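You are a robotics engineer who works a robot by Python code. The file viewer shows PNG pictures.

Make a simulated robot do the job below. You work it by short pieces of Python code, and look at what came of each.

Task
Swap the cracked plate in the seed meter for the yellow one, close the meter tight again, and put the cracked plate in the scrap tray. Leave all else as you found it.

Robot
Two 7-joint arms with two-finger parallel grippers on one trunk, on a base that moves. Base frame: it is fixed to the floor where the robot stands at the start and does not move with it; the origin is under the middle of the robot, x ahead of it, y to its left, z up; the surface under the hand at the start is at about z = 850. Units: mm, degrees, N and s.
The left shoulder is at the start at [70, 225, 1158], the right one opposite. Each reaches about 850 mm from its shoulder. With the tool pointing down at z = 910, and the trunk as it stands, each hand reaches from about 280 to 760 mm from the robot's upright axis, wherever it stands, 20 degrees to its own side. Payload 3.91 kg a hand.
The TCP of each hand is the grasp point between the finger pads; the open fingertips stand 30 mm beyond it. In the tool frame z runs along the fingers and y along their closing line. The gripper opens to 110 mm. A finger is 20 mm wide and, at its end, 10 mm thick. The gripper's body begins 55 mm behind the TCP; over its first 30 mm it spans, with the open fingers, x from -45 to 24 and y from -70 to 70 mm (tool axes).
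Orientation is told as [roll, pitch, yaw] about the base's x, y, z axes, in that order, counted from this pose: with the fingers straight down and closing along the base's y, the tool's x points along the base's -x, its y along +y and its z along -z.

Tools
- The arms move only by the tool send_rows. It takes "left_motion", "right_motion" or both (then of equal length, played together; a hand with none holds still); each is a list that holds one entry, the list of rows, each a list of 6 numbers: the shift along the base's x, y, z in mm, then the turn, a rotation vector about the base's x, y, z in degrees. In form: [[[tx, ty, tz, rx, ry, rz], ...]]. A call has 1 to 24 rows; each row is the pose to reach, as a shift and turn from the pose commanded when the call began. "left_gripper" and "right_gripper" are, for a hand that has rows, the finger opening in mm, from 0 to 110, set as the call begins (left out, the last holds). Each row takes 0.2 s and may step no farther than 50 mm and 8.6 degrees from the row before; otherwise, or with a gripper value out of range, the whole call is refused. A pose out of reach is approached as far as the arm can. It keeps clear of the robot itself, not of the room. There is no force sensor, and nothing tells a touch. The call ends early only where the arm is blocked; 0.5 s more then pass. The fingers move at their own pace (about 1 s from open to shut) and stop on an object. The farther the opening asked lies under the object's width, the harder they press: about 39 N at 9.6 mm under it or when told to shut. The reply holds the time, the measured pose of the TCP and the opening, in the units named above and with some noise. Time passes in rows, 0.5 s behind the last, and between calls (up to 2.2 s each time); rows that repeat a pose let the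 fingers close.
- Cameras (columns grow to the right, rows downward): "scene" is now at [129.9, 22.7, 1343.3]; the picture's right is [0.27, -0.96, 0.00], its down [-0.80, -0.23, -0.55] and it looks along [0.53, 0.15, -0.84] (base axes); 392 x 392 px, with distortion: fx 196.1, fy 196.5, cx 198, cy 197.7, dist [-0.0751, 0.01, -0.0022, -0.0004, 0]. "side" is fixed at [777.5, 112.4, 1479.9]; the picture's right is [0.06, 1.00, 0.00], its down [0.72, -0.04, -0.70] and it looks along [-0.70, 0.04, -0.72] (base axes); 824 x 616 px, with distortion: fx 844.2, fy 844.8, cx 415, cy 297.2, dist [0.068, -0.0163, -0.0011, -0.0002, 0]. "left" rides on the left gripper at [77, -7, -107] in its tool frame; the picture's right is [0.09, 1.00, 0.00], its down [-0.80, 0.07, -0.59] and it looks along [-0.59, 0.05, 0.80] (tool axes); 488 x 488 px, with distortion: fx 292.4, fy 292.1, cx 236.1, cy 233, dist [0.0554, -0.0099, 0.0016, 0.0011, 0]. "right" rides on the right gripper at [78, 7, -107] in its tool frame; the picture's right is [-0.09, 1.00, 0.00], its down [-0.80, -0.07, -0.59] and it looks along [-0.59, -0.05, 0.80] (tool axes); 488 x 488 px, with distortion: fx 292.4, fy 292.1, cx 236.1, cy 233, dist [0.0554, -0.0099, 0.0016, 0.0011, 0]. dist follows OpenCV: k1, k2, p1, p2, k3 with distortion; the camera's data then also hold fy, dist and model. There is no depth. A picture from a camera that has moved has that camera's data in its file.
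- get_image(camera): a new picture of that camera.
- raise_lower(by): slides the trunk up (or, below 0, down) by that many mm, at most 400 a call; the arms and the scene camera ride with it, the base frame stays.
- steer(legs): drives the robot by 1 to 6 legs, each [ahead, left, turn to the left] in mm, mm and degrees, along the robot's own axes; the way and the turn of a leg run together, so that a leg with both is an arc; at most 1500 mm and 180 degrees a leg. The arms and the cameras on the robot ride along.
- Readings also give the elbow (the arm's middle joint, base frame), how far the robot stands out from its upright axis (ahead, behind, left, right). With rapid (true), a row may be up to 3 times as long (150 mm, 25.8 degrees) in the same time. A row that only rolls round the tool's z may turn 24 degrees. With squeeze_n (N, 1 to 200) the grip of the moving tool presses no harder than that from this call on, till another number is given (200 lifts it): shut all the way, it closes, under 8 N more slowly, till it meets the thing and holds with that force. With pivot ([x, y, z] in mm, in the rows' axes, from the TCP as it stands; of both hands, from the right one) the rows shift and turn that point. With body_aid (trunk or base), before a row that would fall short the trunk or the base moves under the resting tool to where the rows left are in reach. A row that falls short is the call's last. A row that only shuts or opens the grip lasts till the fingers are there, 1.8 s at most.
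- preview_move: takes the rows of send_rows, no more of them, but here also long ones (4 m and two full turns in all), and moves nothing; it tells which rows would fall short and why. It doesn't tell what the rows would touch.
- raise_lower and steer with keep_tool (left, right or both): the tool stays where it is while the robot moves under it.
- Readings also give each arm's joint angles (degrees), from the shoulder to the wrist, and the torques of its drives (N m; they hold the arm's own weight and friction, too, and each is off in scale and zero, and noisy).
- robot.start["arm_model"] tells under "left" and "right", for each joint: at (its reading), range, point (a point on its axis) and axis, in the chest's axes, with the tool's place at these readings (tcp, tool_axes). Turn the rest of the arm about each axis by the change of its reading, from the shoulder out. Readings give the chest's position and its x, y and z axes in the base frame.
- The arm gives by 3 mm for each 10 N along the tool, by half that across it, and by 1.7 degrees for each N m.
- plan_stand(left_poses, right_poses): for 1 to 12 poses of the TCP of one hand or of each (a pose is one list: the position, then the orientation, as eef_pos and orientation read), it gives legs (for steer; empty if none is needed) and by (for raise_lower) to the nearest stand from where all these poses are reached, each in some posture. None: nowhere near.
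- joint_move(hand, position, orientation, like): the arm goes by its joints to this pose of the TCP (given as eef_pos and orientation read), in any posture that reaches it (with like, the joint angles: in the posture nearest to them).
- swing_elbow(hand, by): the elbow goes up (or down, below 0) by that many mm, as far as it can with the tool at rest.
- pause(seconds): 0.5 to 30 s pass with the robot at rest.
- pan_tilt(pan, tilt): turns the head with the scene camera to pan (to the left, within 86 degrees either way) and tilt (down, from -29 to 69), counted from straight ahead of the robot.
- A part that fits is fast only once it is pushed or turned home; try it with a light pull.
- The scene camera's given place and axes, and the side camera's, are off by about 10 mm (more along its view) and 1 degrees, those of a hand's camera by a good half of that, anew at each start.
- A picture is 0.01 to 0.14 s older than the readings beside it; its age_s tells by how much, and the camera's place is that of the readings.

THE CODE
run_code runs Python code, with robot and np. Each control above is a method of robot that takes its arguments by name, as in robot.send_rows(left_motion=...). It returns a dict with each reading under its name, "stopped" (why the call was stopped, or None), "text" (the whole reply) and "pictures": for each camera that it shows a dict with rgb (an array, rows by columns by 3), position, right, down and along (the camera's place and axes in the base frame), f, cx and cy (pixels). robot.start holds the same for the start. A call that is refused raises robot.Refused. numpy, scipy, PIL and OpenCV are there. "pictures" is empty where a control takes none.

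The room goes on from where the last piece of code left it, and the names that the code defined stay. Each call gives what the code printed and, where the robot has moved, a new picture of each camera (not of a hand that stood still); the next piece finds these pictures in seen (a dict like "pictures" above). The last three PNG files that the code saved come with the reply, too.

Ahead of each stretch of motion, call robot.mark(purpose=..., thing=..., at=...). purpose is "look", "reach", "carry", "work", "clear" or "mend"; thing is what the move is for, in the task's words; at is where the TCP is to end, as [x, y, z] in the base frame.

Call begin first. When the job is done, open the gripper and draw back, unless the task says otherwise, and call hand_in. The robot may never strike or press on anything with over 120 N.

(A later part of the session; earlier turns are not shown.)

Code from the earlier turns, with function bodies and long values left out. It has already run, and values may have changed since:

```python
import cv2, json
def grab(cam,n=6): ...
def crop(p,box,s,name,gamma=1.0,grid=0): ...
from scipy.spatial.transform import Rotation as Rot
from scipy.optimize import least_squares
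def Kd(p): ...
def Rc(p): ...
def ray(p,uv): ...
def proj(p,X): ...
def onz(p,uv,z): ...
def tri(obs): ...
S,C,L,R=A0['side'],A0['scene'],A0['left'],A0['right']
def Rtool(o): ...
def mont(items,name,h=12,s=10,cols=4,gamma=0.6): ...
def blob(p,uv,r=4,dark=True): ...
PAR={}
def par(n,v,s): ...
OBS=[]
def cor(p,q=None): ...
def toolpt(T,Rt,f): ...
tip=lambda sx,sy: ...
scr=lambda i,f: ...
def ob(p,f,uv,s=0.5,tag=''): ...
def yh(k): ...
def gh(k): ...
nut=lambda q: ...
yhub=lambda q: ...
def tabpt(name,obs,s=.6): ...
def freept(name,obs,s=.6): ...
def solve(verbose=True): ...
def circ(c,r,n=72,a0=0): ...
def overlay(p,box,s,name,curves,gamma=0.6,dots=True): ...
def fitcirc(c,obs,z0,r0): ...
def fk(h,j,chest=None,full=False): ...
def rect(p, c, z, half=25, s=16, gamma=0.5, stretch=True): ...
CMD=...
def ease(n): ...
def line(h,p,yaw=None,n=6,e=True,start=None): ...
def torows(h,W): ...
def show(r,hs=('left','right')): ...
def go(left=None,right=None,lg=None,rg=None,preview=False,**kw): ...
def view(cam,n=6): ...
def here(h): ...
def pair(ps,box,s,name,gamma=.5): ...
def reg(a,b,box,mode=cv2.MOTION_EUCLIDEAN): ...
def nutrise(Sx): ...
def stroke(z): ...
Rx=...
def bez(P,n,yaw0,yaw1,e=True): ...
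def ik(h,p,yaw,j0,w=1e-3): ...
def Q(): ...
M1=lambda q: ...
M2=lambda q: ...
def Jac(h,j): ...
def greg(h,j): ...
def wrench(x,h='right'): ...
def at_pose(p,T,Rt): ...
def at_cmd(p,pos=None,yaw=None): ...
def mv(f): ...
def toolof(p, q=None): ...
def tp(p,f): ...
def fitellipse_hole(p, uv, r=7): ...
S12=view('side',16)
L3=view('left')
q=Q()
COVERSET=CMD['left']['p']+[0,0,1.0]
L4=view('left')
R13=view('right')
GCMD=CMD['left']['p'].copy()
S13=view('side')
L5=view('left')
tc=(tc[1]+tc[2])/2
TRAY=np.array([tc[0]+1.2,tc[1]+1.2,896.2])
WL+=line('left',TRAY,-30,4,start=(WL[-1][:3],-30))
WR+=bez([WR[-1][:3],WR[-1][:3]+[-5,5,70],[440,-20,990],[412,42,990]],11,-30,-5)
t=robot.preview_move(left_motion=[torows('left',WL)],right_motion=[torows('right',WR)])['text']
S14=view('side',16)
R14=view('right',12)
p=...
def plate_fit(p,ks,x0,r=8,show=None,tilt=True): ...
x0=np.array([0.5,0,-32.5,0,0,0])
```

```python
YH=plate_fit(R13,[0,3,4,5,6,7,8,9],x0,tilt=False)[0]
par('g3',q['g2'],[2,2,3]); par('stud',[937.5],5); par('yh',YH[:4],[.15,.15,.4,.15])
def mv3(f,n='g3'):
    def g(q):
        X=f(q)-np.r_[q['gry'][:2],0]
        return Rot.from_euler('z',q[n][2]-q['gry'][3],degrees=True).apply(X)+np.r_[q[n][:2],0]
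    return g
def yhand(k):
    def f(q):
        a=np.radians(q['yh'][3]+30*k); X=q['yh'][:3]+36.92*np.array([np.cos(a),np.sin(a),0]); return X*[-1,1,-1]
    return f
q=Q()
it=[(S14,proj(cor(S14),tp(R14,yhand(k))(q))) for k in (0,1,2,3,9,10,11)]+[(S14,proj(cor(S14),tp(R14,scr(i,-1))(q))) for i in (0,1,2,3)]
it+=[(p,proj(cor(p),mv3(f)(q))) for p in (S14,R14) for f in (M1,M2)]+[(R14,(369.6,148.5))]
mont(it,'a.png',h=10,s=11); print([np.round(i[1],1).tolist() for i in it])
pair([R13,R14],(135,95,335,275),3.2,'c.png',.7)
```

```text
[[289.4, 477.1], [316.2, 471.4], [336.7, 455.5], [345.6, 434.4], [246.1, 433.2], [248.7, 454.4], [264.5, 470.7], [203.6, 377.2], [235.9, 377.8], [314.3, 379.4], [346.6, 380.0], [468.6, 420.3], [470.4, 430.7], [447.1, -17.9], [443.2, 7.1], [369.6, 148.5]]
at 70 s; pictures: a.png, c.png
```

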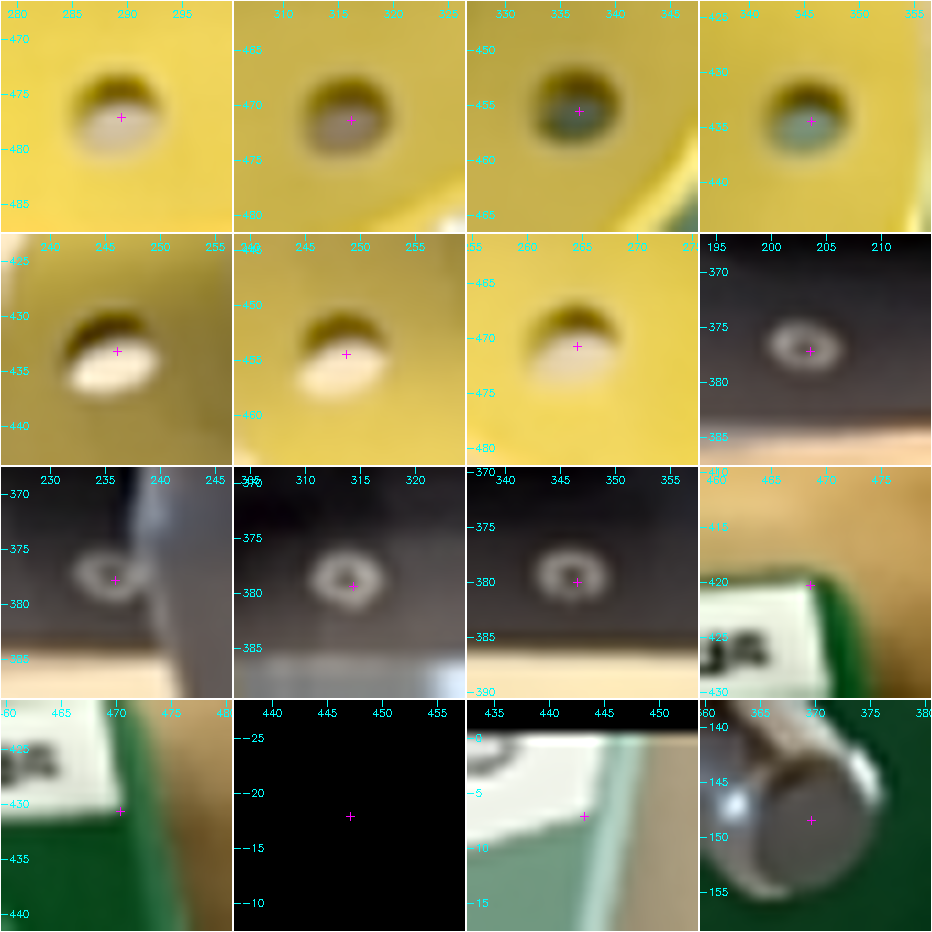

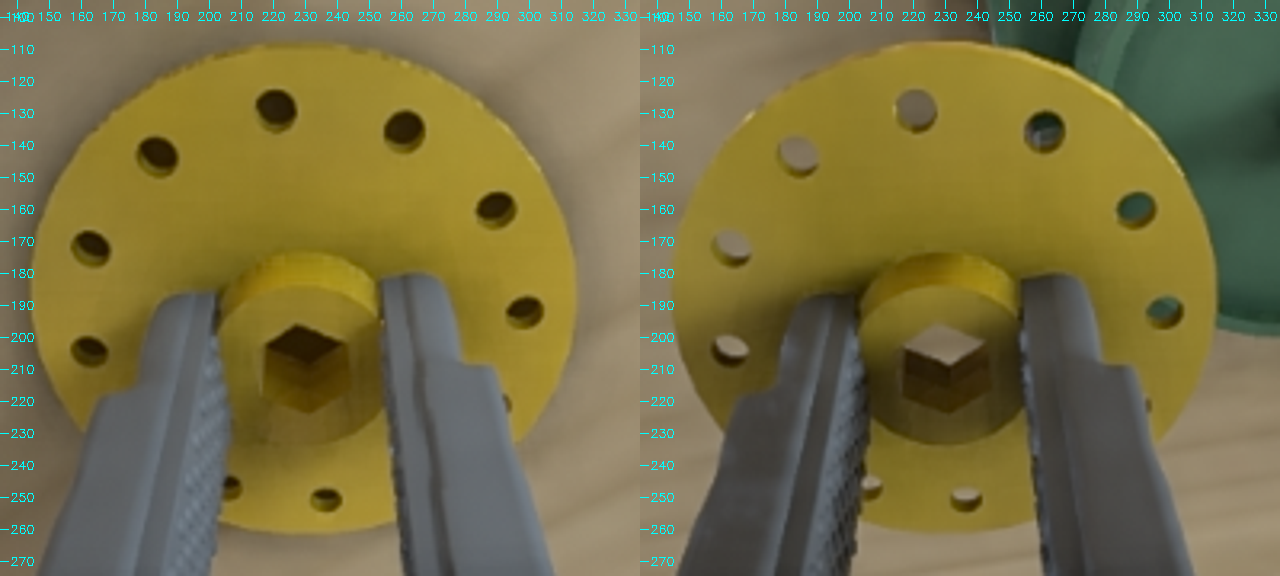

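```python
for k,uv in zip((0,1,2,3,9,10,11),[(289.2,476.9),(315.9,471.1),(336.4,455.2),(345.3,434),(245.6,433.4),(248.3,454.6),(264.3,470.6)]): ob(S14,tp(R14,yhand(k)),uv,.4,'S14y')
for i,uv in ((0,(203,376.7)),(1,(235.3,377.3)),(2,(313.8,378.6)),(3,(346.1,379.3))): ob(S14,tp(R14,scr(i,-1)),uv,.4,'S14s')
ob(S14,mv3(M1),(468.6,420.2),.5); ob(S14,mv3(M2),(470.6,430.7),.5); ob(R14,mv3(M2),(444,6.9),.6)
studtop=lambda q:np.r_[q['g3'][:2],q['stud']]
ob(S14,studtop,(404.05,441.7),.3,'stud'); ob(R14,studtop,(369.8,148.6),.3,'stud')
par('hex',[7.8,899.5],[1,2])
def hexv(k): return lambda q:np.r_[q['g3'][:2]+q['hex'][0]*np.array([np.cos(np.radians(q['g3'][2]+60*k)),np.sin(np.radians(q['g3'][2]+60*k))]),q['hex'][1]]
ob(S14,hexv(0),(405.4,477),.6,'hex'); ob(R14,hexv(3),(349.8,117.3),.6,'hex'); ob(R14,hexv(4),(339.3,126.5),.8,'hex'); ob(S14,hexv(1),(413.6,472.3),.8,'hex')
q=solve(['g2','g3','stud','hex','yh','gry',R14['vid'],'cam_right'])
T,Rt=toolof(R14); print('true',T,Rot.from_matrix(Rt@np.diag([-1.,1,-1])).as_euler('xyz',degrees=True),'cmd',CMD['right'])
c=q['g3'][:2]
cv=[circ([*c,q['hex'][1]],q['hex'][0],6,q['g3'][2]),circ([*c,912],q['hex'][0],6,q['g3'][2]),circ([*c,905.8],50),circ([*c,905.8],46),circ([*c,899.7],46),circ([*c,q['stud'][0]],3,24)]
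overlay(R14,(260,25,450,210),5,'a.png',cv,.5); overlay(S14,(335,405,475,530),6.5,'b.png',cv,.5)
```

```text
cost 34.37214050187371 539
cam_right [ 2.89  0.37 -0.96  0.22  0.12  0.36] +- [0.16 0.49 0.53 0.14 0.08 0.07]
gry [406.19 121.86 903.56   1.4 ] +- [0.36 0.34 0.63 0.15]
g2 [406.56 120.85   1.84] +- [0.41 0.37 0.2 ]
v21 [-0.12 -0.37  0.35 -0.01 -0.02  0.05] +- [0.41 0.35 0.47 0.08 0.1  0.1 ]
g3 [406.27 120.99   1.74] +- [0.46 0.36 0.29]
stud [935.74] +- [0.67]
yh [ -0.21   0.13 -30.98   0.63] +- [0.14 0.12 0.36 0.14]
hex [  7.66 899.16] +- [0.35 0.91]
[]
true [410.1   40.32 990.09] [-0.03  0.12 -5.22] cmd {'p': array([412.,  42., 990.]), 'yaw': np.float64(-5.0)}
at 70 s; pictures: a.png, b.png
```

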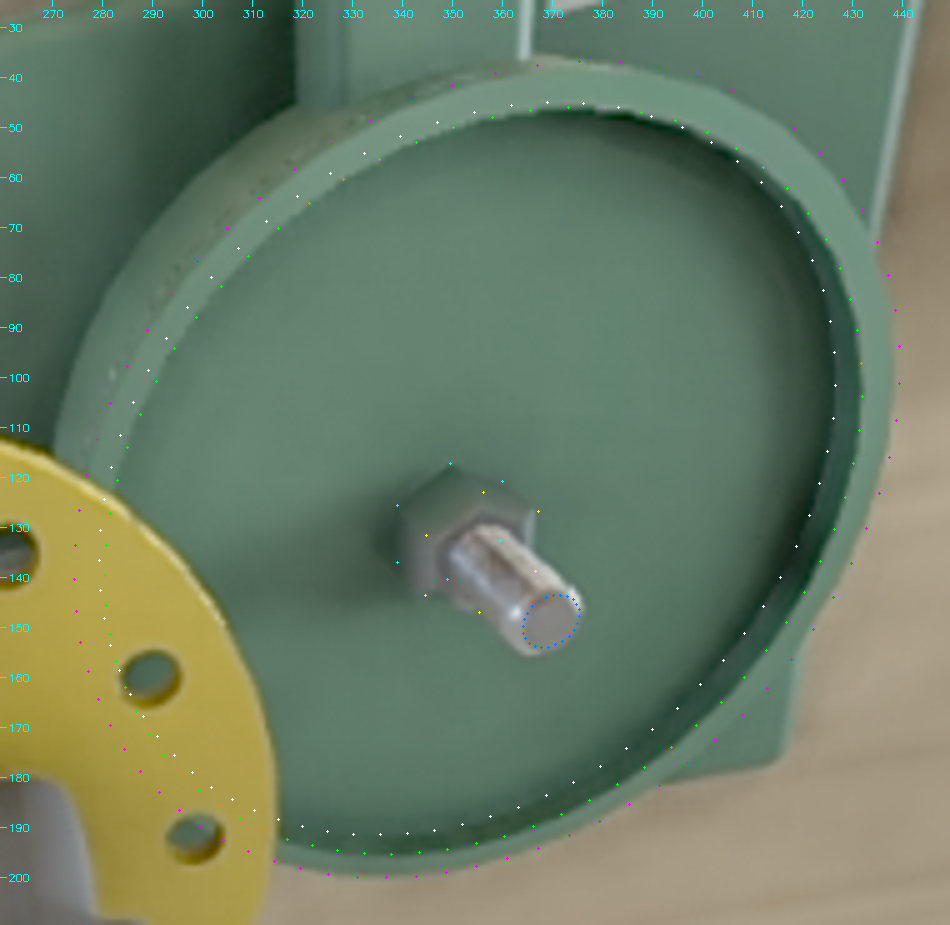

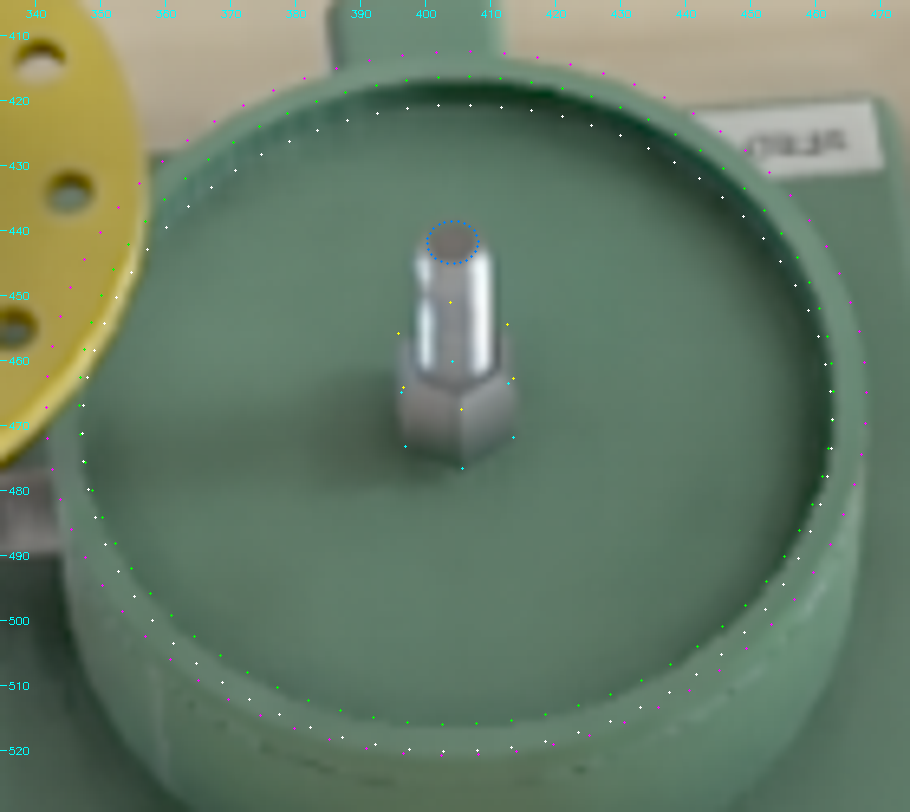

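```python
AX=np.array([408.4,122.6])
robot.mark(purpose='carry',thing='yellow plate (into the seed meter); left lets go of the cracked plate',at=[406.5,120.9,934.5])
p=CMD['left']['p']+[0,0,2]
WL=[np.r_[p,-30]]*3+line('left',p+[0,0,42],-30,3,e=False,start=(p,-30))
p=CMD['right']['p'].copy()
WR=bez([p,[*AX,992],[*AX,976]],6,-5,1.3)
t=robot.preview_move(left_motion=[torows('left',WL)],right_motion=[torows('right',WR)])['text']; print(t)
assert 'every row' in t
r=go(left=WL,right=WR,lg=46)
R15=view('right'); S15=view('side')
q=Q()
print('stud in tool frame',onz(cor(at_cmd(R15,[0,0,0],0)),(230,200),-40))
pair([R15],(135,95,335,275),4,'c.png',.6)
pair([S15],(335,385,475,545),5.5,'b.png',.6)
```

```text
every row is in reach
t 71.2 stopped None
  left pos [468.5, 410.9, 941.7] ori [-0.1, 0.1, -30.1] gap 45.7 | cmd [468.69 411.11 940.2 ] -30.0
    j [-36.2, 125.3, 23.3, 98.6, -67.4, 24.7, 91.6] tq [11.61, 8.71, 7.42, -3.86, 0.04, 0.12, -0.03]
  right pos [408.9, 121.6, 976.2] ori [-0.2, -0.1, 1.2] gap 25.1 | cmd [408.4 122.6 976. ] 1.3
    j [130.7, -11.4, -116.3, 89.6, -54.4, 39.5, -166.7] tq [13.17, 6.63, 5.38, -7.73, 0.05, -0.08, 0.03]
stud in tool frame [  6.05  -0.57 -40.  ]
at 71 s; pictures: scene, right, left, side, c.png, b.png
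```

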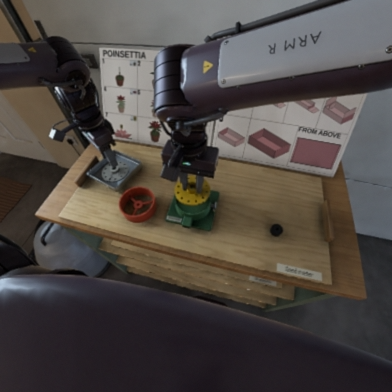

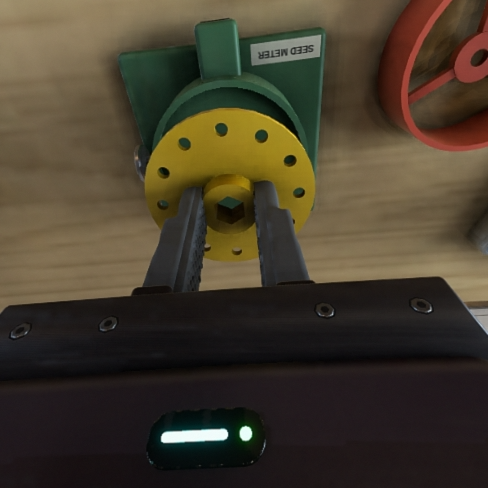

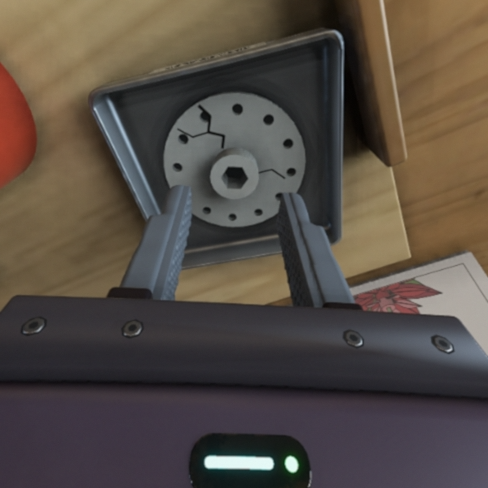

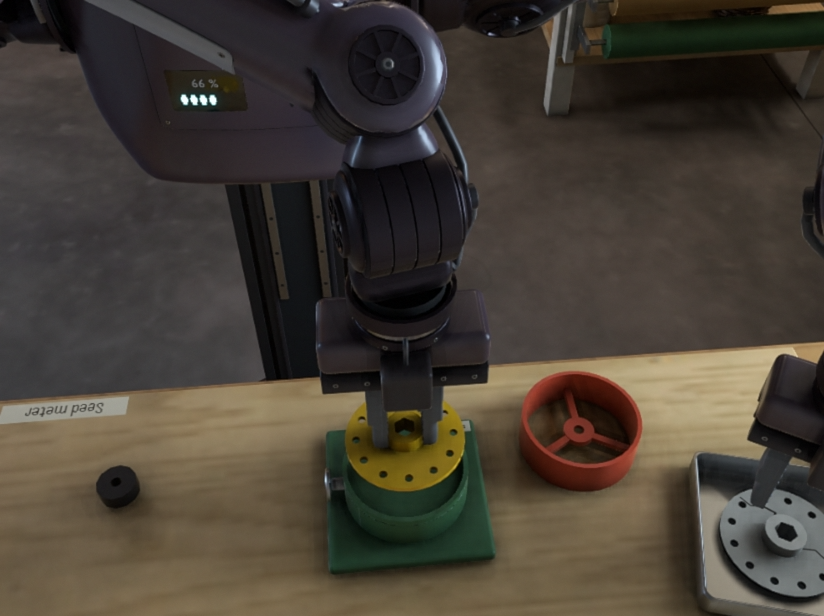

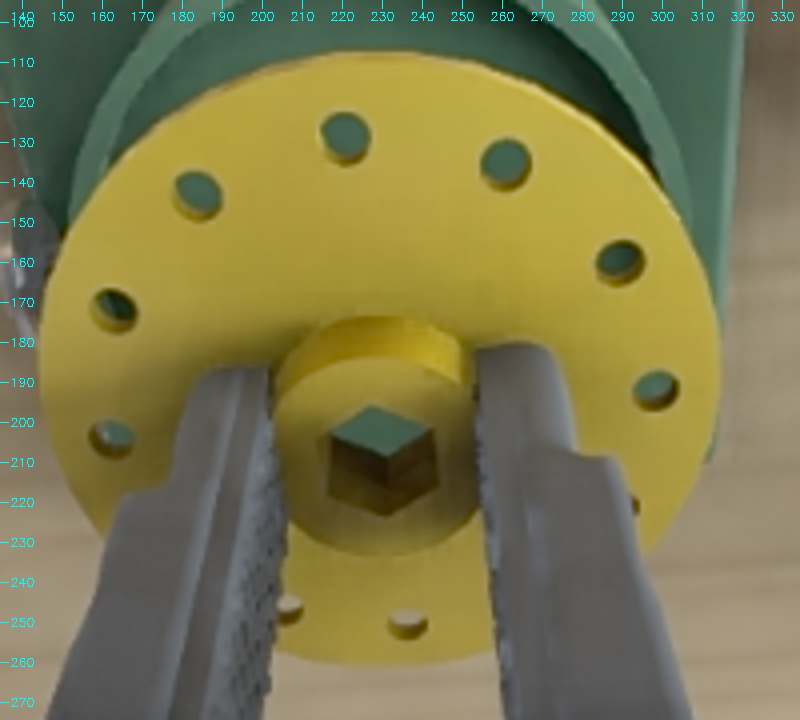

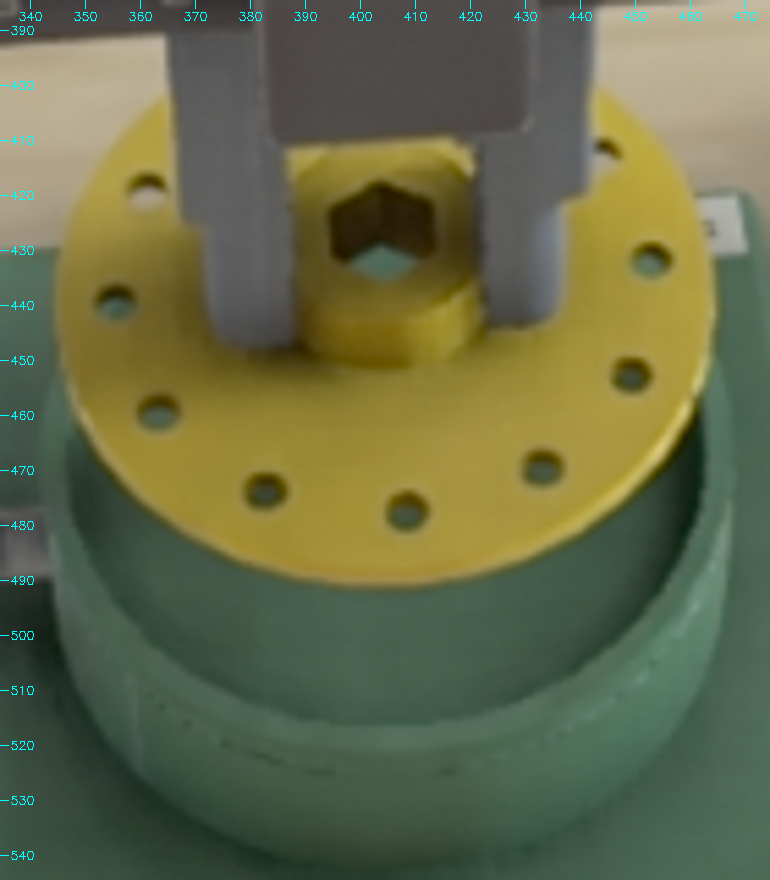

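```python
def corner(p,uv,w=4):
    g=p['rgb'].astype(np.float32)[...,2]
    return cv2.cornerSubPix(g,np.array([[uv]],np.float32),(w,w),(-1,-1),(3,50,1e-3))[0,0].astype(float)
def ring(p,uv,r=4.5):
    return blob(p,uv,r,dark=False)
def hole_any(p,uv,r=7):
    a=p['rgb'].astype(np.float32); u0,v0=int(round(uv[0])),int(round(uv[1])); s=8
    t=cv2.resize(a[v0-r:v0+r+1,u0-r:u0+r+1],None,fx=s,fy=s,interpolation=cv2.INTER_CUBIC)
    bg=np.median(np.vstack([t[0],t[-1],t[:,0],t[:,-1]]),0); d=np.linalg.norm(t-bg,axis=2)
    m=(d>0.35*np.percentile(d,97)).astype(np.uint8)
    n,lab,stt,cen=cv2.connectedComponentsWithStats(m); 
    ys,xs=np.nonzero(m&(np.hypot(*(np.mgrid[:m.shape[0],:m.shape[1]]-(r+.5)*s))<5.8*s))
    return (np.array([(xs.min()+xs.max())/2,(ys.min()+ys.max())/2])+.5)/s-.5+[u0-r,v0-r]
def addviews(Sx,Rx,holes=(),screws=(0,1,2,3),labels=(M1,M2),g='g3',name='a.png'):
    PAR[Rx['vid']][2]=np.array([.8]*3+[.12]*3); q=Q(); it=[]
    for k in holes:
        f=tp(Rx,yhand(k)); u=proj(cor(Sx),f(q)); d=hole_any(Sx,u); ob(Sx,f,d,.4,'hy'); it.append((Sx,d))
    for i in screws:
        f=tp(Rx,scr(i,-1)); u=proj(cor(Sx),f(q)); d=ring(Sx,u); ob(Sx,f,d,.5,'sc'); it.append((Sx,d))
    for m in labels:
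        f=mv3(m,g); u=proj(cor(Rx),f(q)); d=corner(Rx,u); ob(Rx,f,d,.6,'lab'); it.append((Rx,d))
    mont(it,name,h=10,s=11)
def report(Rx):
    T,Rt=toolof(Rx); e=Rot.from_matrix(Rt@np.diag([-1.,1,-1])).as_euler('xyz',degrees=True)
    print('true',T,e,'cmd',CMD[Rx['cam']]); return T,Rt
addviews(S15,R15,holes=(0,1,2,3,9,10,11))
q=solve(['g3']); T,Rt=report(R15); print('plate centre - axis',(T+Rt@(q['yh'][:3]*[-1,1,-1]))-np.r_[q['g3'][:2],0])
```

```text
Traceback (most recent call last):
  File "code50", line 27, in <module>
    addviews(S15,R15,holes=(0,1,2,3,9,10,11))
    ~~~~~~~~^^^^^^^^^^^^^^^^^^^^^^^^^^^^^^^^^
  File "code50", line 20, in addviews
    f=tp(Rx,scr(i,-1)); u=proj(cor(Sx),f(q)); d=ring(Sx,u); ob(Sx,f,d,.5,'sc'); it.append((Sx,d))
                                                ~~~~^^^^^^
  File "code50", line 6, in ring
    return blob(p,uv,r,dark=False)
  File "code7", line 7, in blob
    t=g[ys,xs]; m=(xs-u)**2+(ys-v)**2<=r*r
      ~^^^^^^^
IndexError: arrays used as indices must be of integer (or boolean) type
at 71 s; pictures: none, as the robot has not moved
```

```python
OBS[:]=[o for o in OBS if o[4]!='hy']
def ring(p,uv,r=5): return blob(p,uv,r,dark=False)
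addviews(S15,R15,holes=(0,1,2,3,9,10,11))
q=solve(['g3']); T,Rt=report(R15); print('plate centre - axis',(T+Rt@(q['yh'][:3]*[-1,1,-1]))-np.r_[q['g3'][:2],0])
```

```text
cost 38.47957796097872 571
g3 [406.29 120.99   1.63] +- [0.43 0.34 0.27]
[]
true [407.99 121.28 977.34] [-0.11 -0.07  1.15] cmd {'p': array([408.4, 122.6, 976. ]), 'yaw': np.float64(1.2999999999999998)}
plate centre - axis [  1.53   0.36 946.35]
at 71 s; pictures: a.png
```

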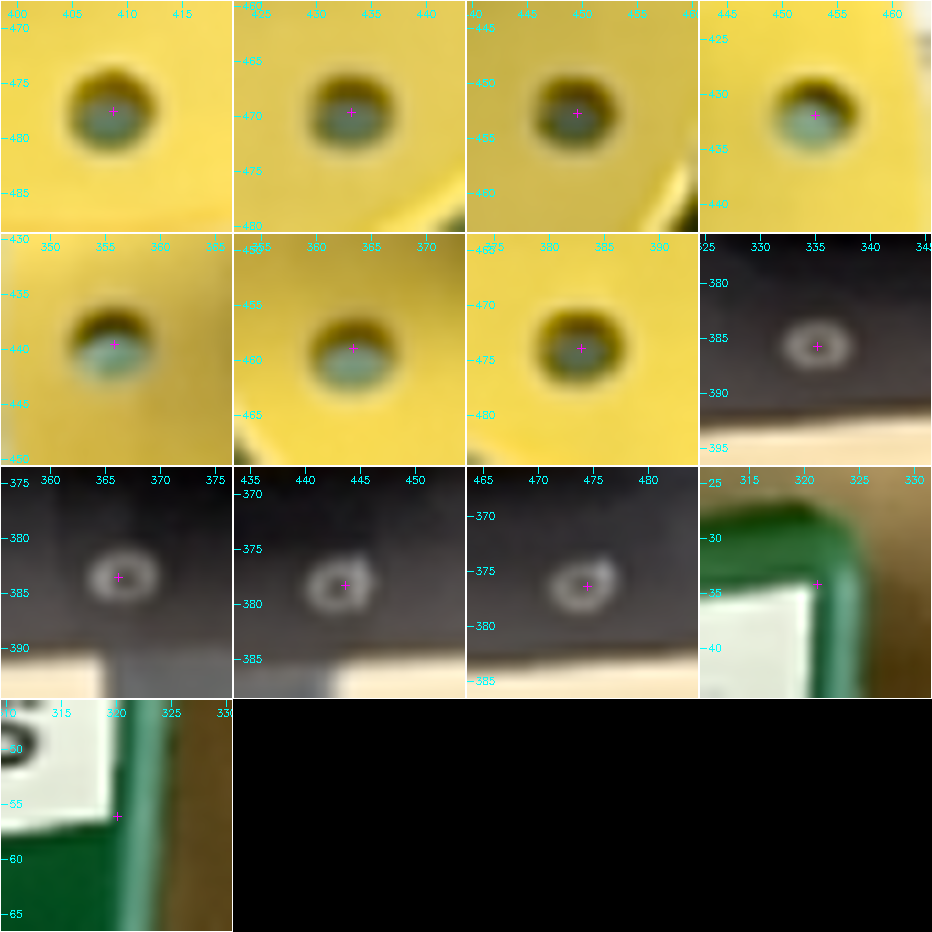

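```python
WR=line('right',[407.2,122.3,949.5],1.2,6)
p=CMD['left']['p'].copy()
WL=bez([p,p+[-25,-35,25],[363,273,985],[363,273,932]],8,-30,-30)
WL+=line('left',COVERSET,-30,5,start=(WL[-1][:3],-30))
print(np.round(np.array(WL)[:,:3]))
t=robot.preview_move(left_motion=[torows('left',WL)],right_motion=[torows('right',WR+[WR[-1]]*(len(WL)-len(WR)))])['text']; print(t)
assert 'every row' in t
r=go(left=WL,right=WR,lg=110)
R16=view('right'); S16=view('side'); L7=view('left')
addviews(S16,R16,holes=(0,1,2,3,9,10,11))
q=solve(['g3']); T,Rt=report(R16); print('plate centre - axis',(T+Rt@(q['yh'][:3]*[-1,1,-1]))-np.r_[q['g3'][:2],0])
pair([R16],(135,95,335,275),4,'c.png',.6)
pair([S16],(335,385,475,545),5.5,'b.png',.6)
```

```text
[[460. 400. 947.]
 [447. 382. 954.]
 [431. 361. 961.]
 [412. 337. 965.]
 [394. 312. 965.]
 [377. 291. 960.]
 [366. 277. 947.]
 [363. 273. 932.]
 [363. 273. 927.]
 [363. 273. 920.]
 [363. 273. 911.]
 [363. 273. 904.]
 [363. 273. 899.]]
every row is in reach
t 74.9 stopped None
  left pos [362.4, 272.1, 900.1] ori [0.0, 0.0, -30.2] gap 109.8 | cmd [363.  273.  899.3] -30.0
    j [-34.8, 125.2, 27.0, 131.9, -61.3, 12.2, 123.5] tq [8.93, 6.16, 6.59, -2.44, 0.07, 0.14, 0.05]
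  right pos [406.4, 121.6, 948.0] ori [-0.1, -0.2, 1.2] gap 25.1 | cmd [407.2 122.3 949.5] 1.2
    j [127.8, -12.4, -117.7, 89.9, -52.9, 36.5, -165.7] tq [12.85, 5.95, 5.38, -7.86, -0.04, 0.02, 0.0]
cost 47.50442006769633 609
g3 [406.41 120.97   1.57] +- [0.41 0.33 0.26]
[]
true [406.41 121.45 950.29] [-0.11 -0.15  1.2 ] cmd {'p': array([407.2, 122.3, 949.5]), 'yaw': np.float64(1.2)}
plate centre - axis [ -0.14   0.5  919.29]
at 75 s; pictures: scene, right, left, side, a.png, c.png, b.png
```

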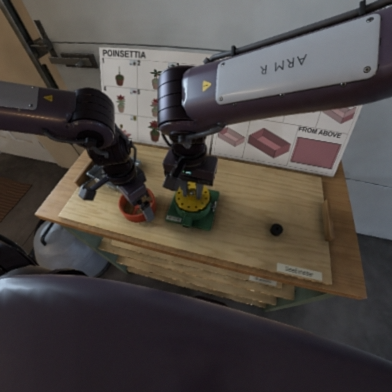

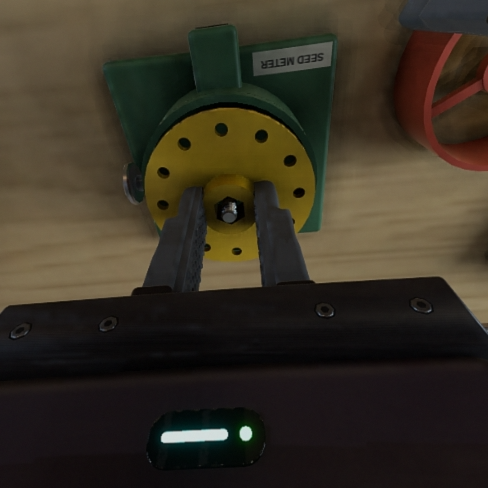

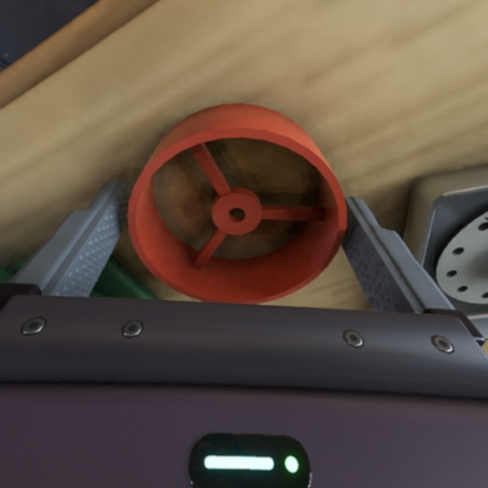

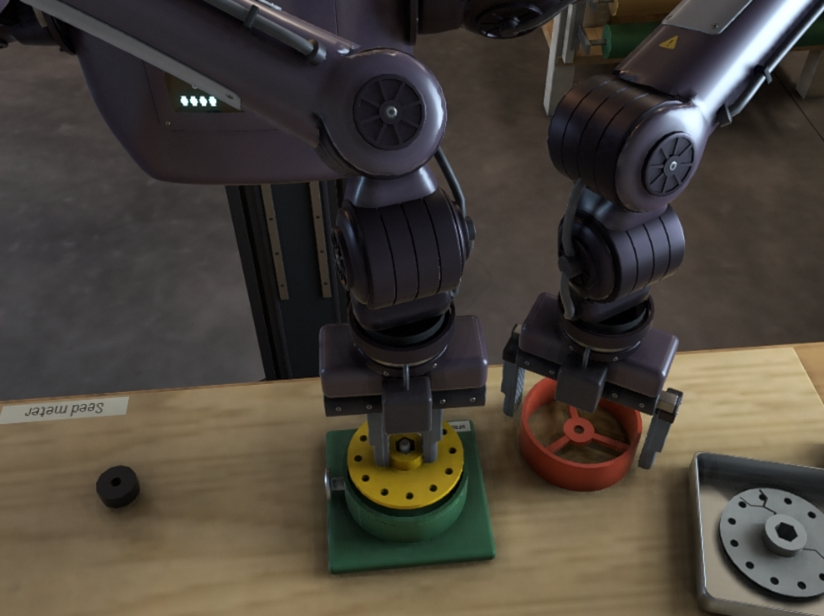

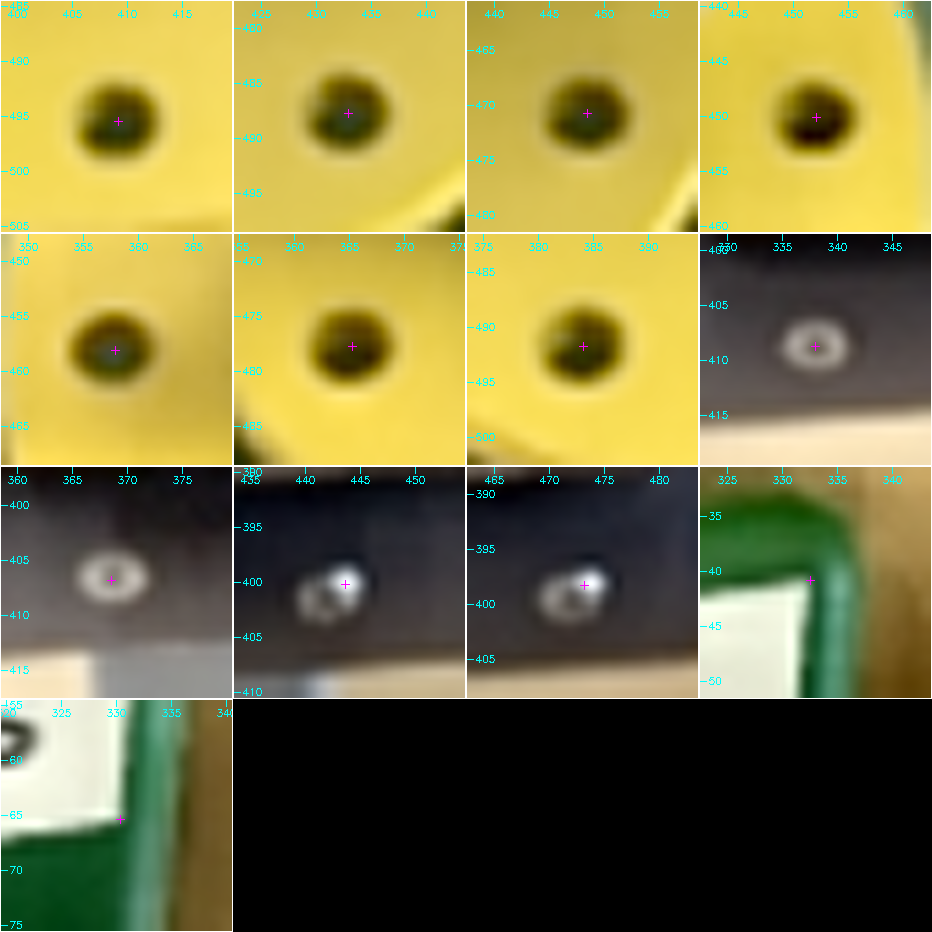

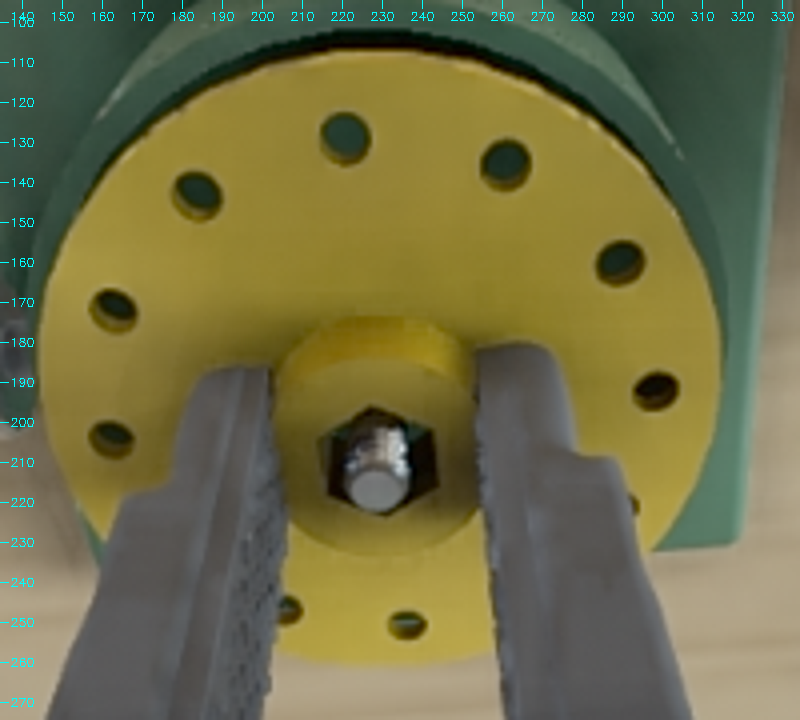

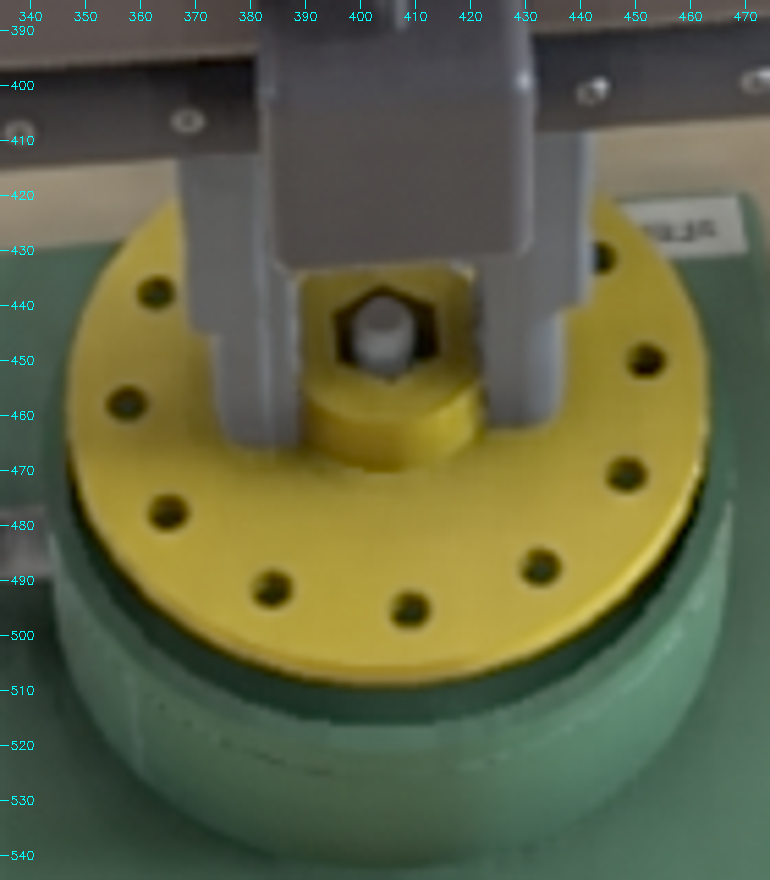

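```python
OBS[:]=[o for o in OBS if not(o[4]=='sc' and o[2][0]>430)]
W=line('right',[407.2,121.9,946.5],1.1,2,e=False)
W+=line('right',[407.2,121.9,932.6],1.1,6,e=False,start=(W[-1][:3],1.1))
r=go(right=W); print(wrench(r)[0])
R17=view('right'); S17=view('side')
for k in (0,1,2,3,9,10,11):
    u=proj(cor(S17),mv3(gh(k))(Q())); print(k,hole_any(S17,u)-hole_any(S12,u))
pair([S12,S17],(335,405,475,545),4.5,'b.png',.6)
pair([R17],(135,95,335,275),4,'c.png',.6)
```

```text
t 76.8 stopped None
  right pos [406.7, 121.4, 934.4] ori [0.0, -0.3, 1.3] gap 25.1 | cmd [407.2 121.9 932.6] 1.1
    j [126.3, -12.9, -118.6, 90.1, -52.1, 34.7, -165.3] tq [11.72, 5.27, 5.13, -6.56, 0.09, 0.66, -0.03]
[ 0.02  0.47 -2.6 ]
0 [-0.38 -1.25]
1 [-0.31 -1.38]
2 [-0.31 -1.  ]
3 [-0.12 -0.94]
9 [ 0.12 -1.25]
10 [-0.12 -1.62]
11 [-0.44 -1.5 ]
at 77 s; pictures: scene, right, side, b.png, c.png
```

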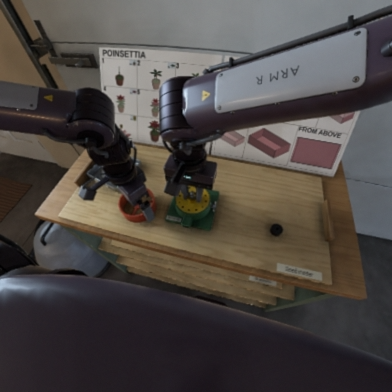

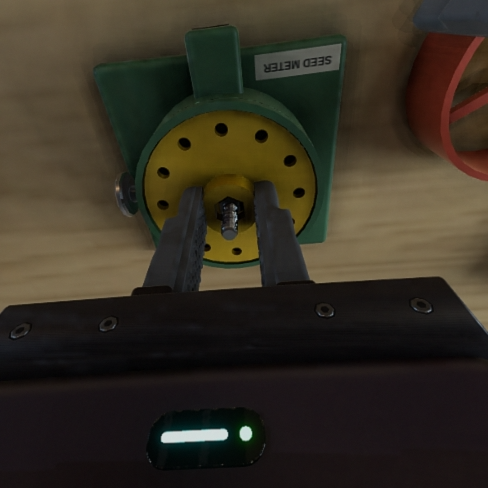

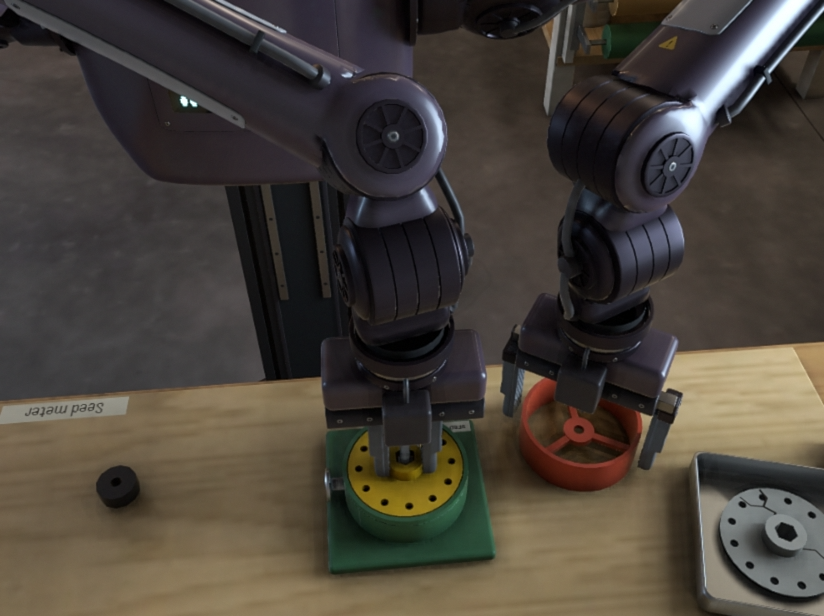

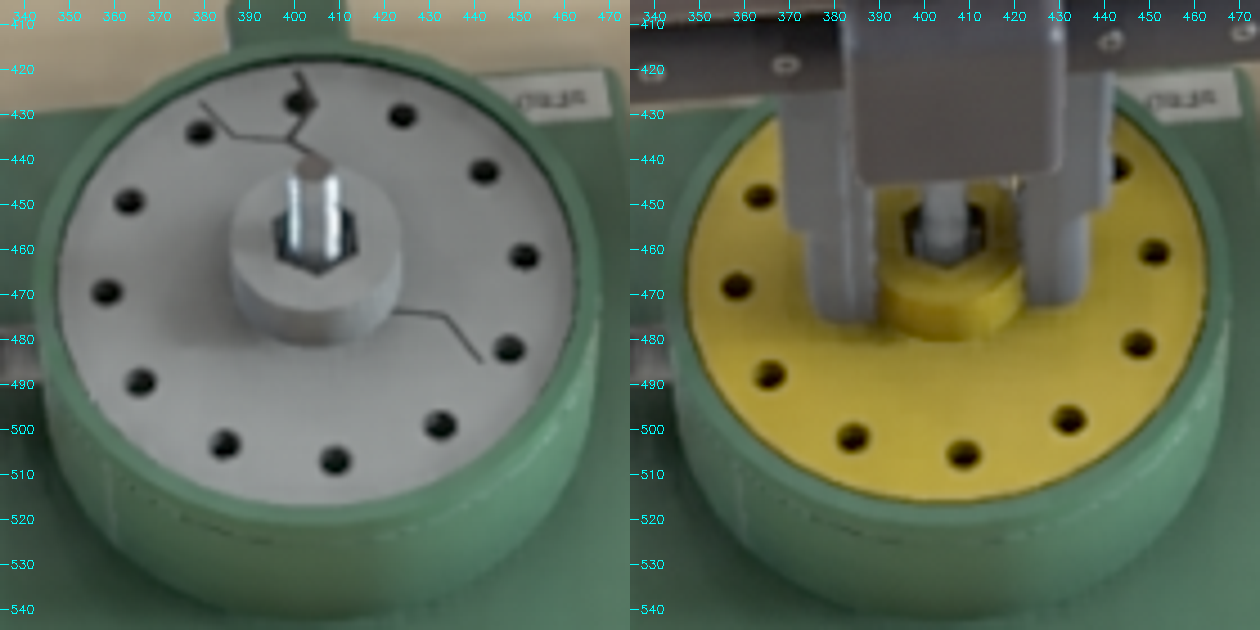

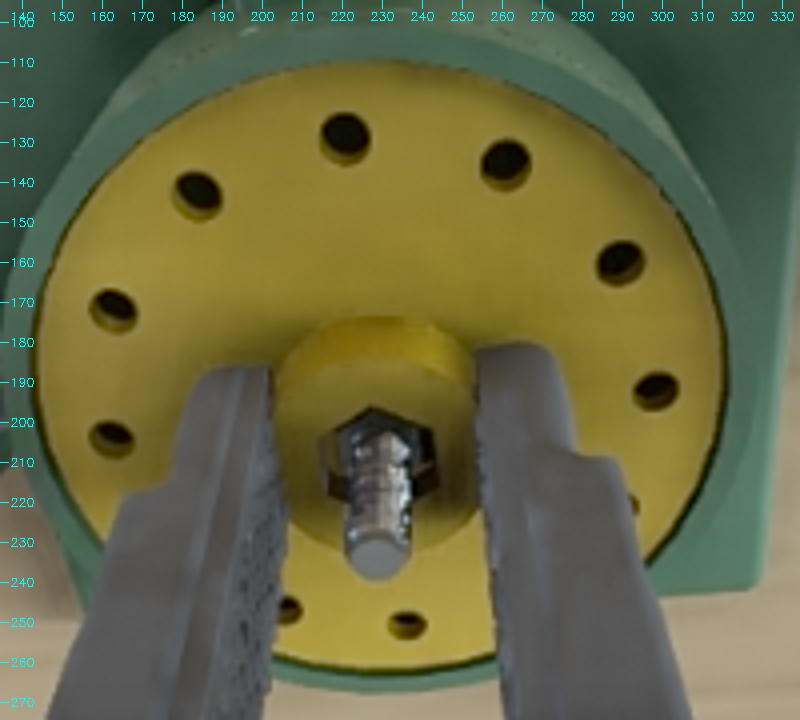

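```python
r=go(right=line('right',CMD['right']['p']+[0.2,0,-2.5],None,2,e=False)); print(wrench(r)[0])
R18=view('right'); S18=view('side')
for k in (0,1,2,3,9,10,11):
    u=proj(cor(S18),mv3(gh(k))(Q())); print(k,hole_any(S18,u)-hole_any(S12,u))
print(reg(S12,S18,(320,545,505,580)))
pair([S12,S18],(335,405,475,545),4.5,'b.png',.6)
pair([R17,R18],(135,95,335,275),3.2,'c.png',.6)
```

```text
t 77.3 stopped None
  right pos [406.8, 121.4, 934.1] ori [0.0, 0.1, 1.1] gap 25.1 | cmd [407.4 121.9 930.1] 1.1
    j [126.1, -12.9, -118.8, 89.7, -52.1, 35.1, -165.6] tq [9.39, 2.63, 3.62, -4.65, 0.02, 0.42, -0.01]
[ -1.14   0.37 -11.28]
0 [-0.5  -0.88]
1 [-0.31 -0.88]
2 [-0.31 -0.5 ]
3 [-0.06 -0.69]
9 [ 0.06 -0.69]
10 [-0.19 -1.  ]
11 [-0.38 -1.  ]
[ 0.07 -0.04  0.01  1.  ]
at 77 s; pictures: scene, side, b.png, c.png
```

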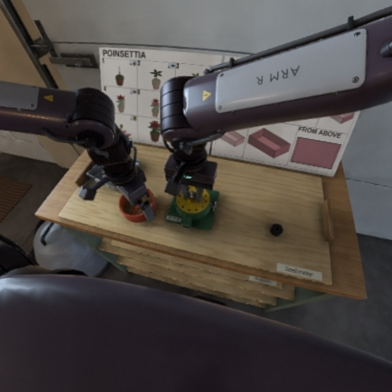

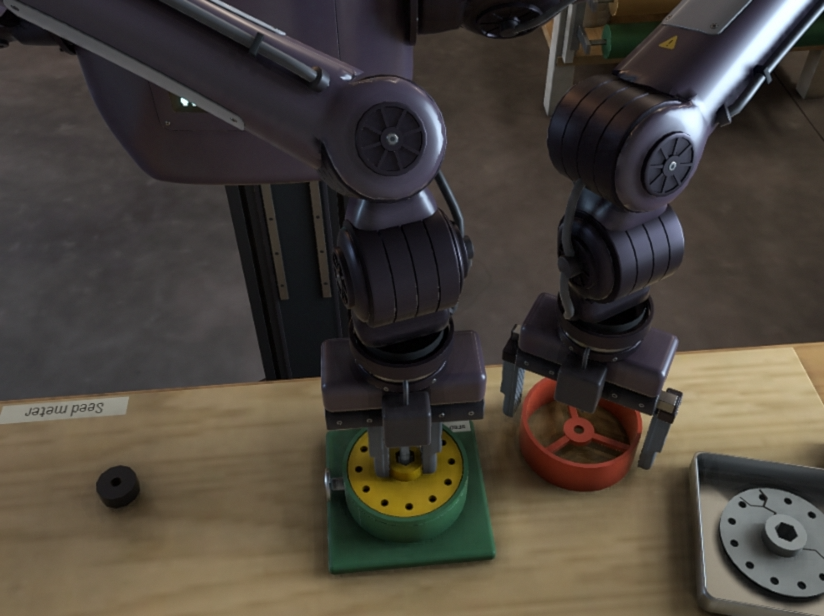

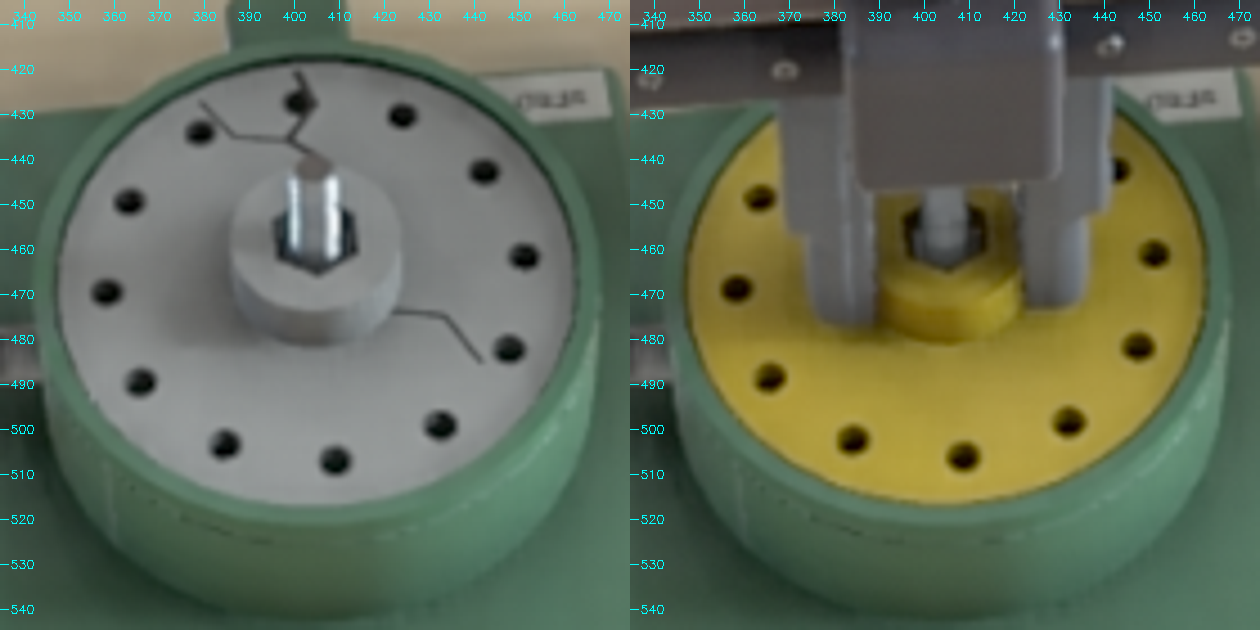

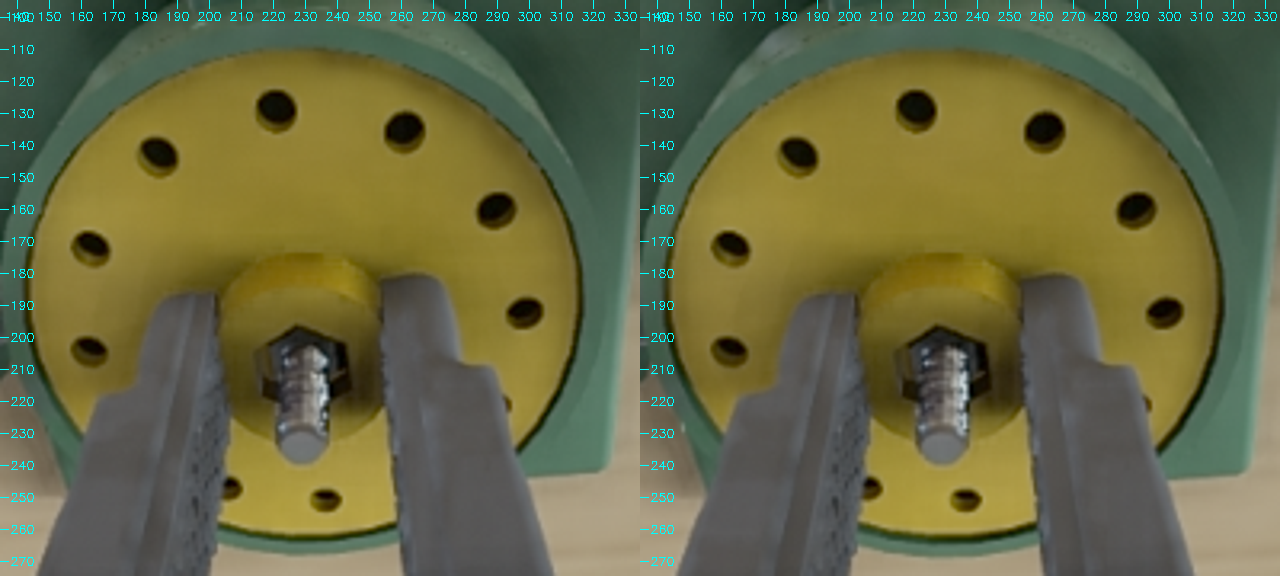

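```python
q=Q(); print(onz(cor(S18),blob(S18,(115.6,481.4),7),878.3))
p=CMD['right']['p']+[0,0,3.2]
WR=[np.r_[p,1.1]]*3+line('right',p+[0,0,42],1.1,3,e=False,start=(p,1.1))
WR+=bez([WR[-1][:3],WR[-1][:3]+[0,-15,30],[389.5,-112.7,1010],[389.5,-112.7,918]],11,1.1,-40)
WR+=line('right',[389.5,-112.7,892.6],-40,4,start=(WR[-1][:3],-40))
p=CMD['left']['p'].copy()
WL=here('left')*12+bez([p,p+[0,0,60],[378,225,992]],9,-30,-30)
print(np.round(np.c_[np.array(WL)[:,:3],np.array(WR)]))
t=robot.preview_move(left_motion=[torows('left',WL)],right_motion=[torows('right',WR)])['text']; print(t)
assert 'every row' in t
robot.mark(purpose='reach',thing='black nut (right, after letting go of the yellow plate); left picks up the red cover',at=[388.2,-114.3,893.3])
r=go(left=WL,right=WR,lg=0,rg=46)
R19=view('right'); S19=view('side',12); L8=view('left')
for k in range(12):
    u=proj(cor(S19),mv3(gh(k))(Q())); print(k,hole_any(S19,u)-hole_any(S12,u),end=' ')
pair([S12,S19],(335,405,475,545),4.5,'b.png',.6)
pair([Rx,R19],(160,130,300,280),4.5,'a.png',.45)
pair([L3,L8],(115,90,360,310),2.6,'c.png',.6)
```

```text
[ 388.75 -114.07  878.3 ]
[[ 363.  273.  899.  407.  122.  933.    1.]
 [ 363.  273.  899.  407.  122.  933.    1.]
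 [ 363.  273.  899.  407.  122.  933.    1.]
 [ 363.  273.  899.  407.  122.  947.    1.]
 [ 363.  273.  899.  407.  122.  961.    1.]
 [ 363.  273.  899.  407.  122.  975.    1.]
 [ 363.  273.  899.  407.  110.  984.   -1.]
 [ 363.  273.  899.  405.   90.  990.   -4.]
 [ 363.  273.  899.  404.   65.  993.   -8.]
 [ 363.  273.  899.  401.   36.  995.  -12.]
 [ 363.  273.  899.  399.    5.  993.  -17.]
 [ 363.  273.  899.  396.  -26.  988.  -22.]
 [ 363.  273.  907.  394.  -56.  980.  -27.]
 [ 363.  272.  918.  392.  -82.  968.  -31.]
 [ 364.  269.  931.  390. -101.  951.  -35.]
 [ 366.  264.  945.  390. -111.  933.  -38.]
 [ 368.  257.  959.  390. -113.  918.  -40.]
 [ 371.  248.  971.  390. -113.  913.  -40.]
 [ 374.  239.  981.  390. -113.  905.  -40.]
 [ 376.  231.  988.  390. -113.  898.  -40.]
 [ 378.  225.  992.  390. -113.  893.  -40.]]
every row is in reach
t 82.0 stopped None
  left pos [376.5, 224.2, 993.0] ori [-0.4, 0.0, -30.2] gap 97.5 | cmd [378. 225. 992.] -30.0
    j [-27.3, 133.4, 38.9, 130.2, -65.5, 29.8, 131.4] tq [10.12, 3.78, 6.07, -4.29, -0.01, -0.03, 0.0]
  right pos [389.1, -113.6, 894.4] ori [0.0, 0.2, -39.7] gap 46.1 | cmd [ 389.5 -112.7  892.6] -40.0
    j [125.2, 27.6, -128.9, 122.7, -56.3, 15.2, -141.3] tq [13.23, -0.03, 6.01, -4.52, 0.0, 0.01, 0.0]
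0 [-0.38 -0.56] 1 [-0.38 -0.56] 2 [-0.25 -0.19] 3 [ 0.06 -0.56] 4 [ 0.06 -0.38] 5 [ 0.19 -0.5 ] 6 [ 0.   -0.25] 7 [-0.88  0.75] 8 [ 0.06 -0.56] 9 [ 0.06 -0.69] 10 [-0.06 -0.75] 11 [-0.5  -0.81]
at 82 s; pictures: scene, right, left, side, b.png, a.png, c.png
```

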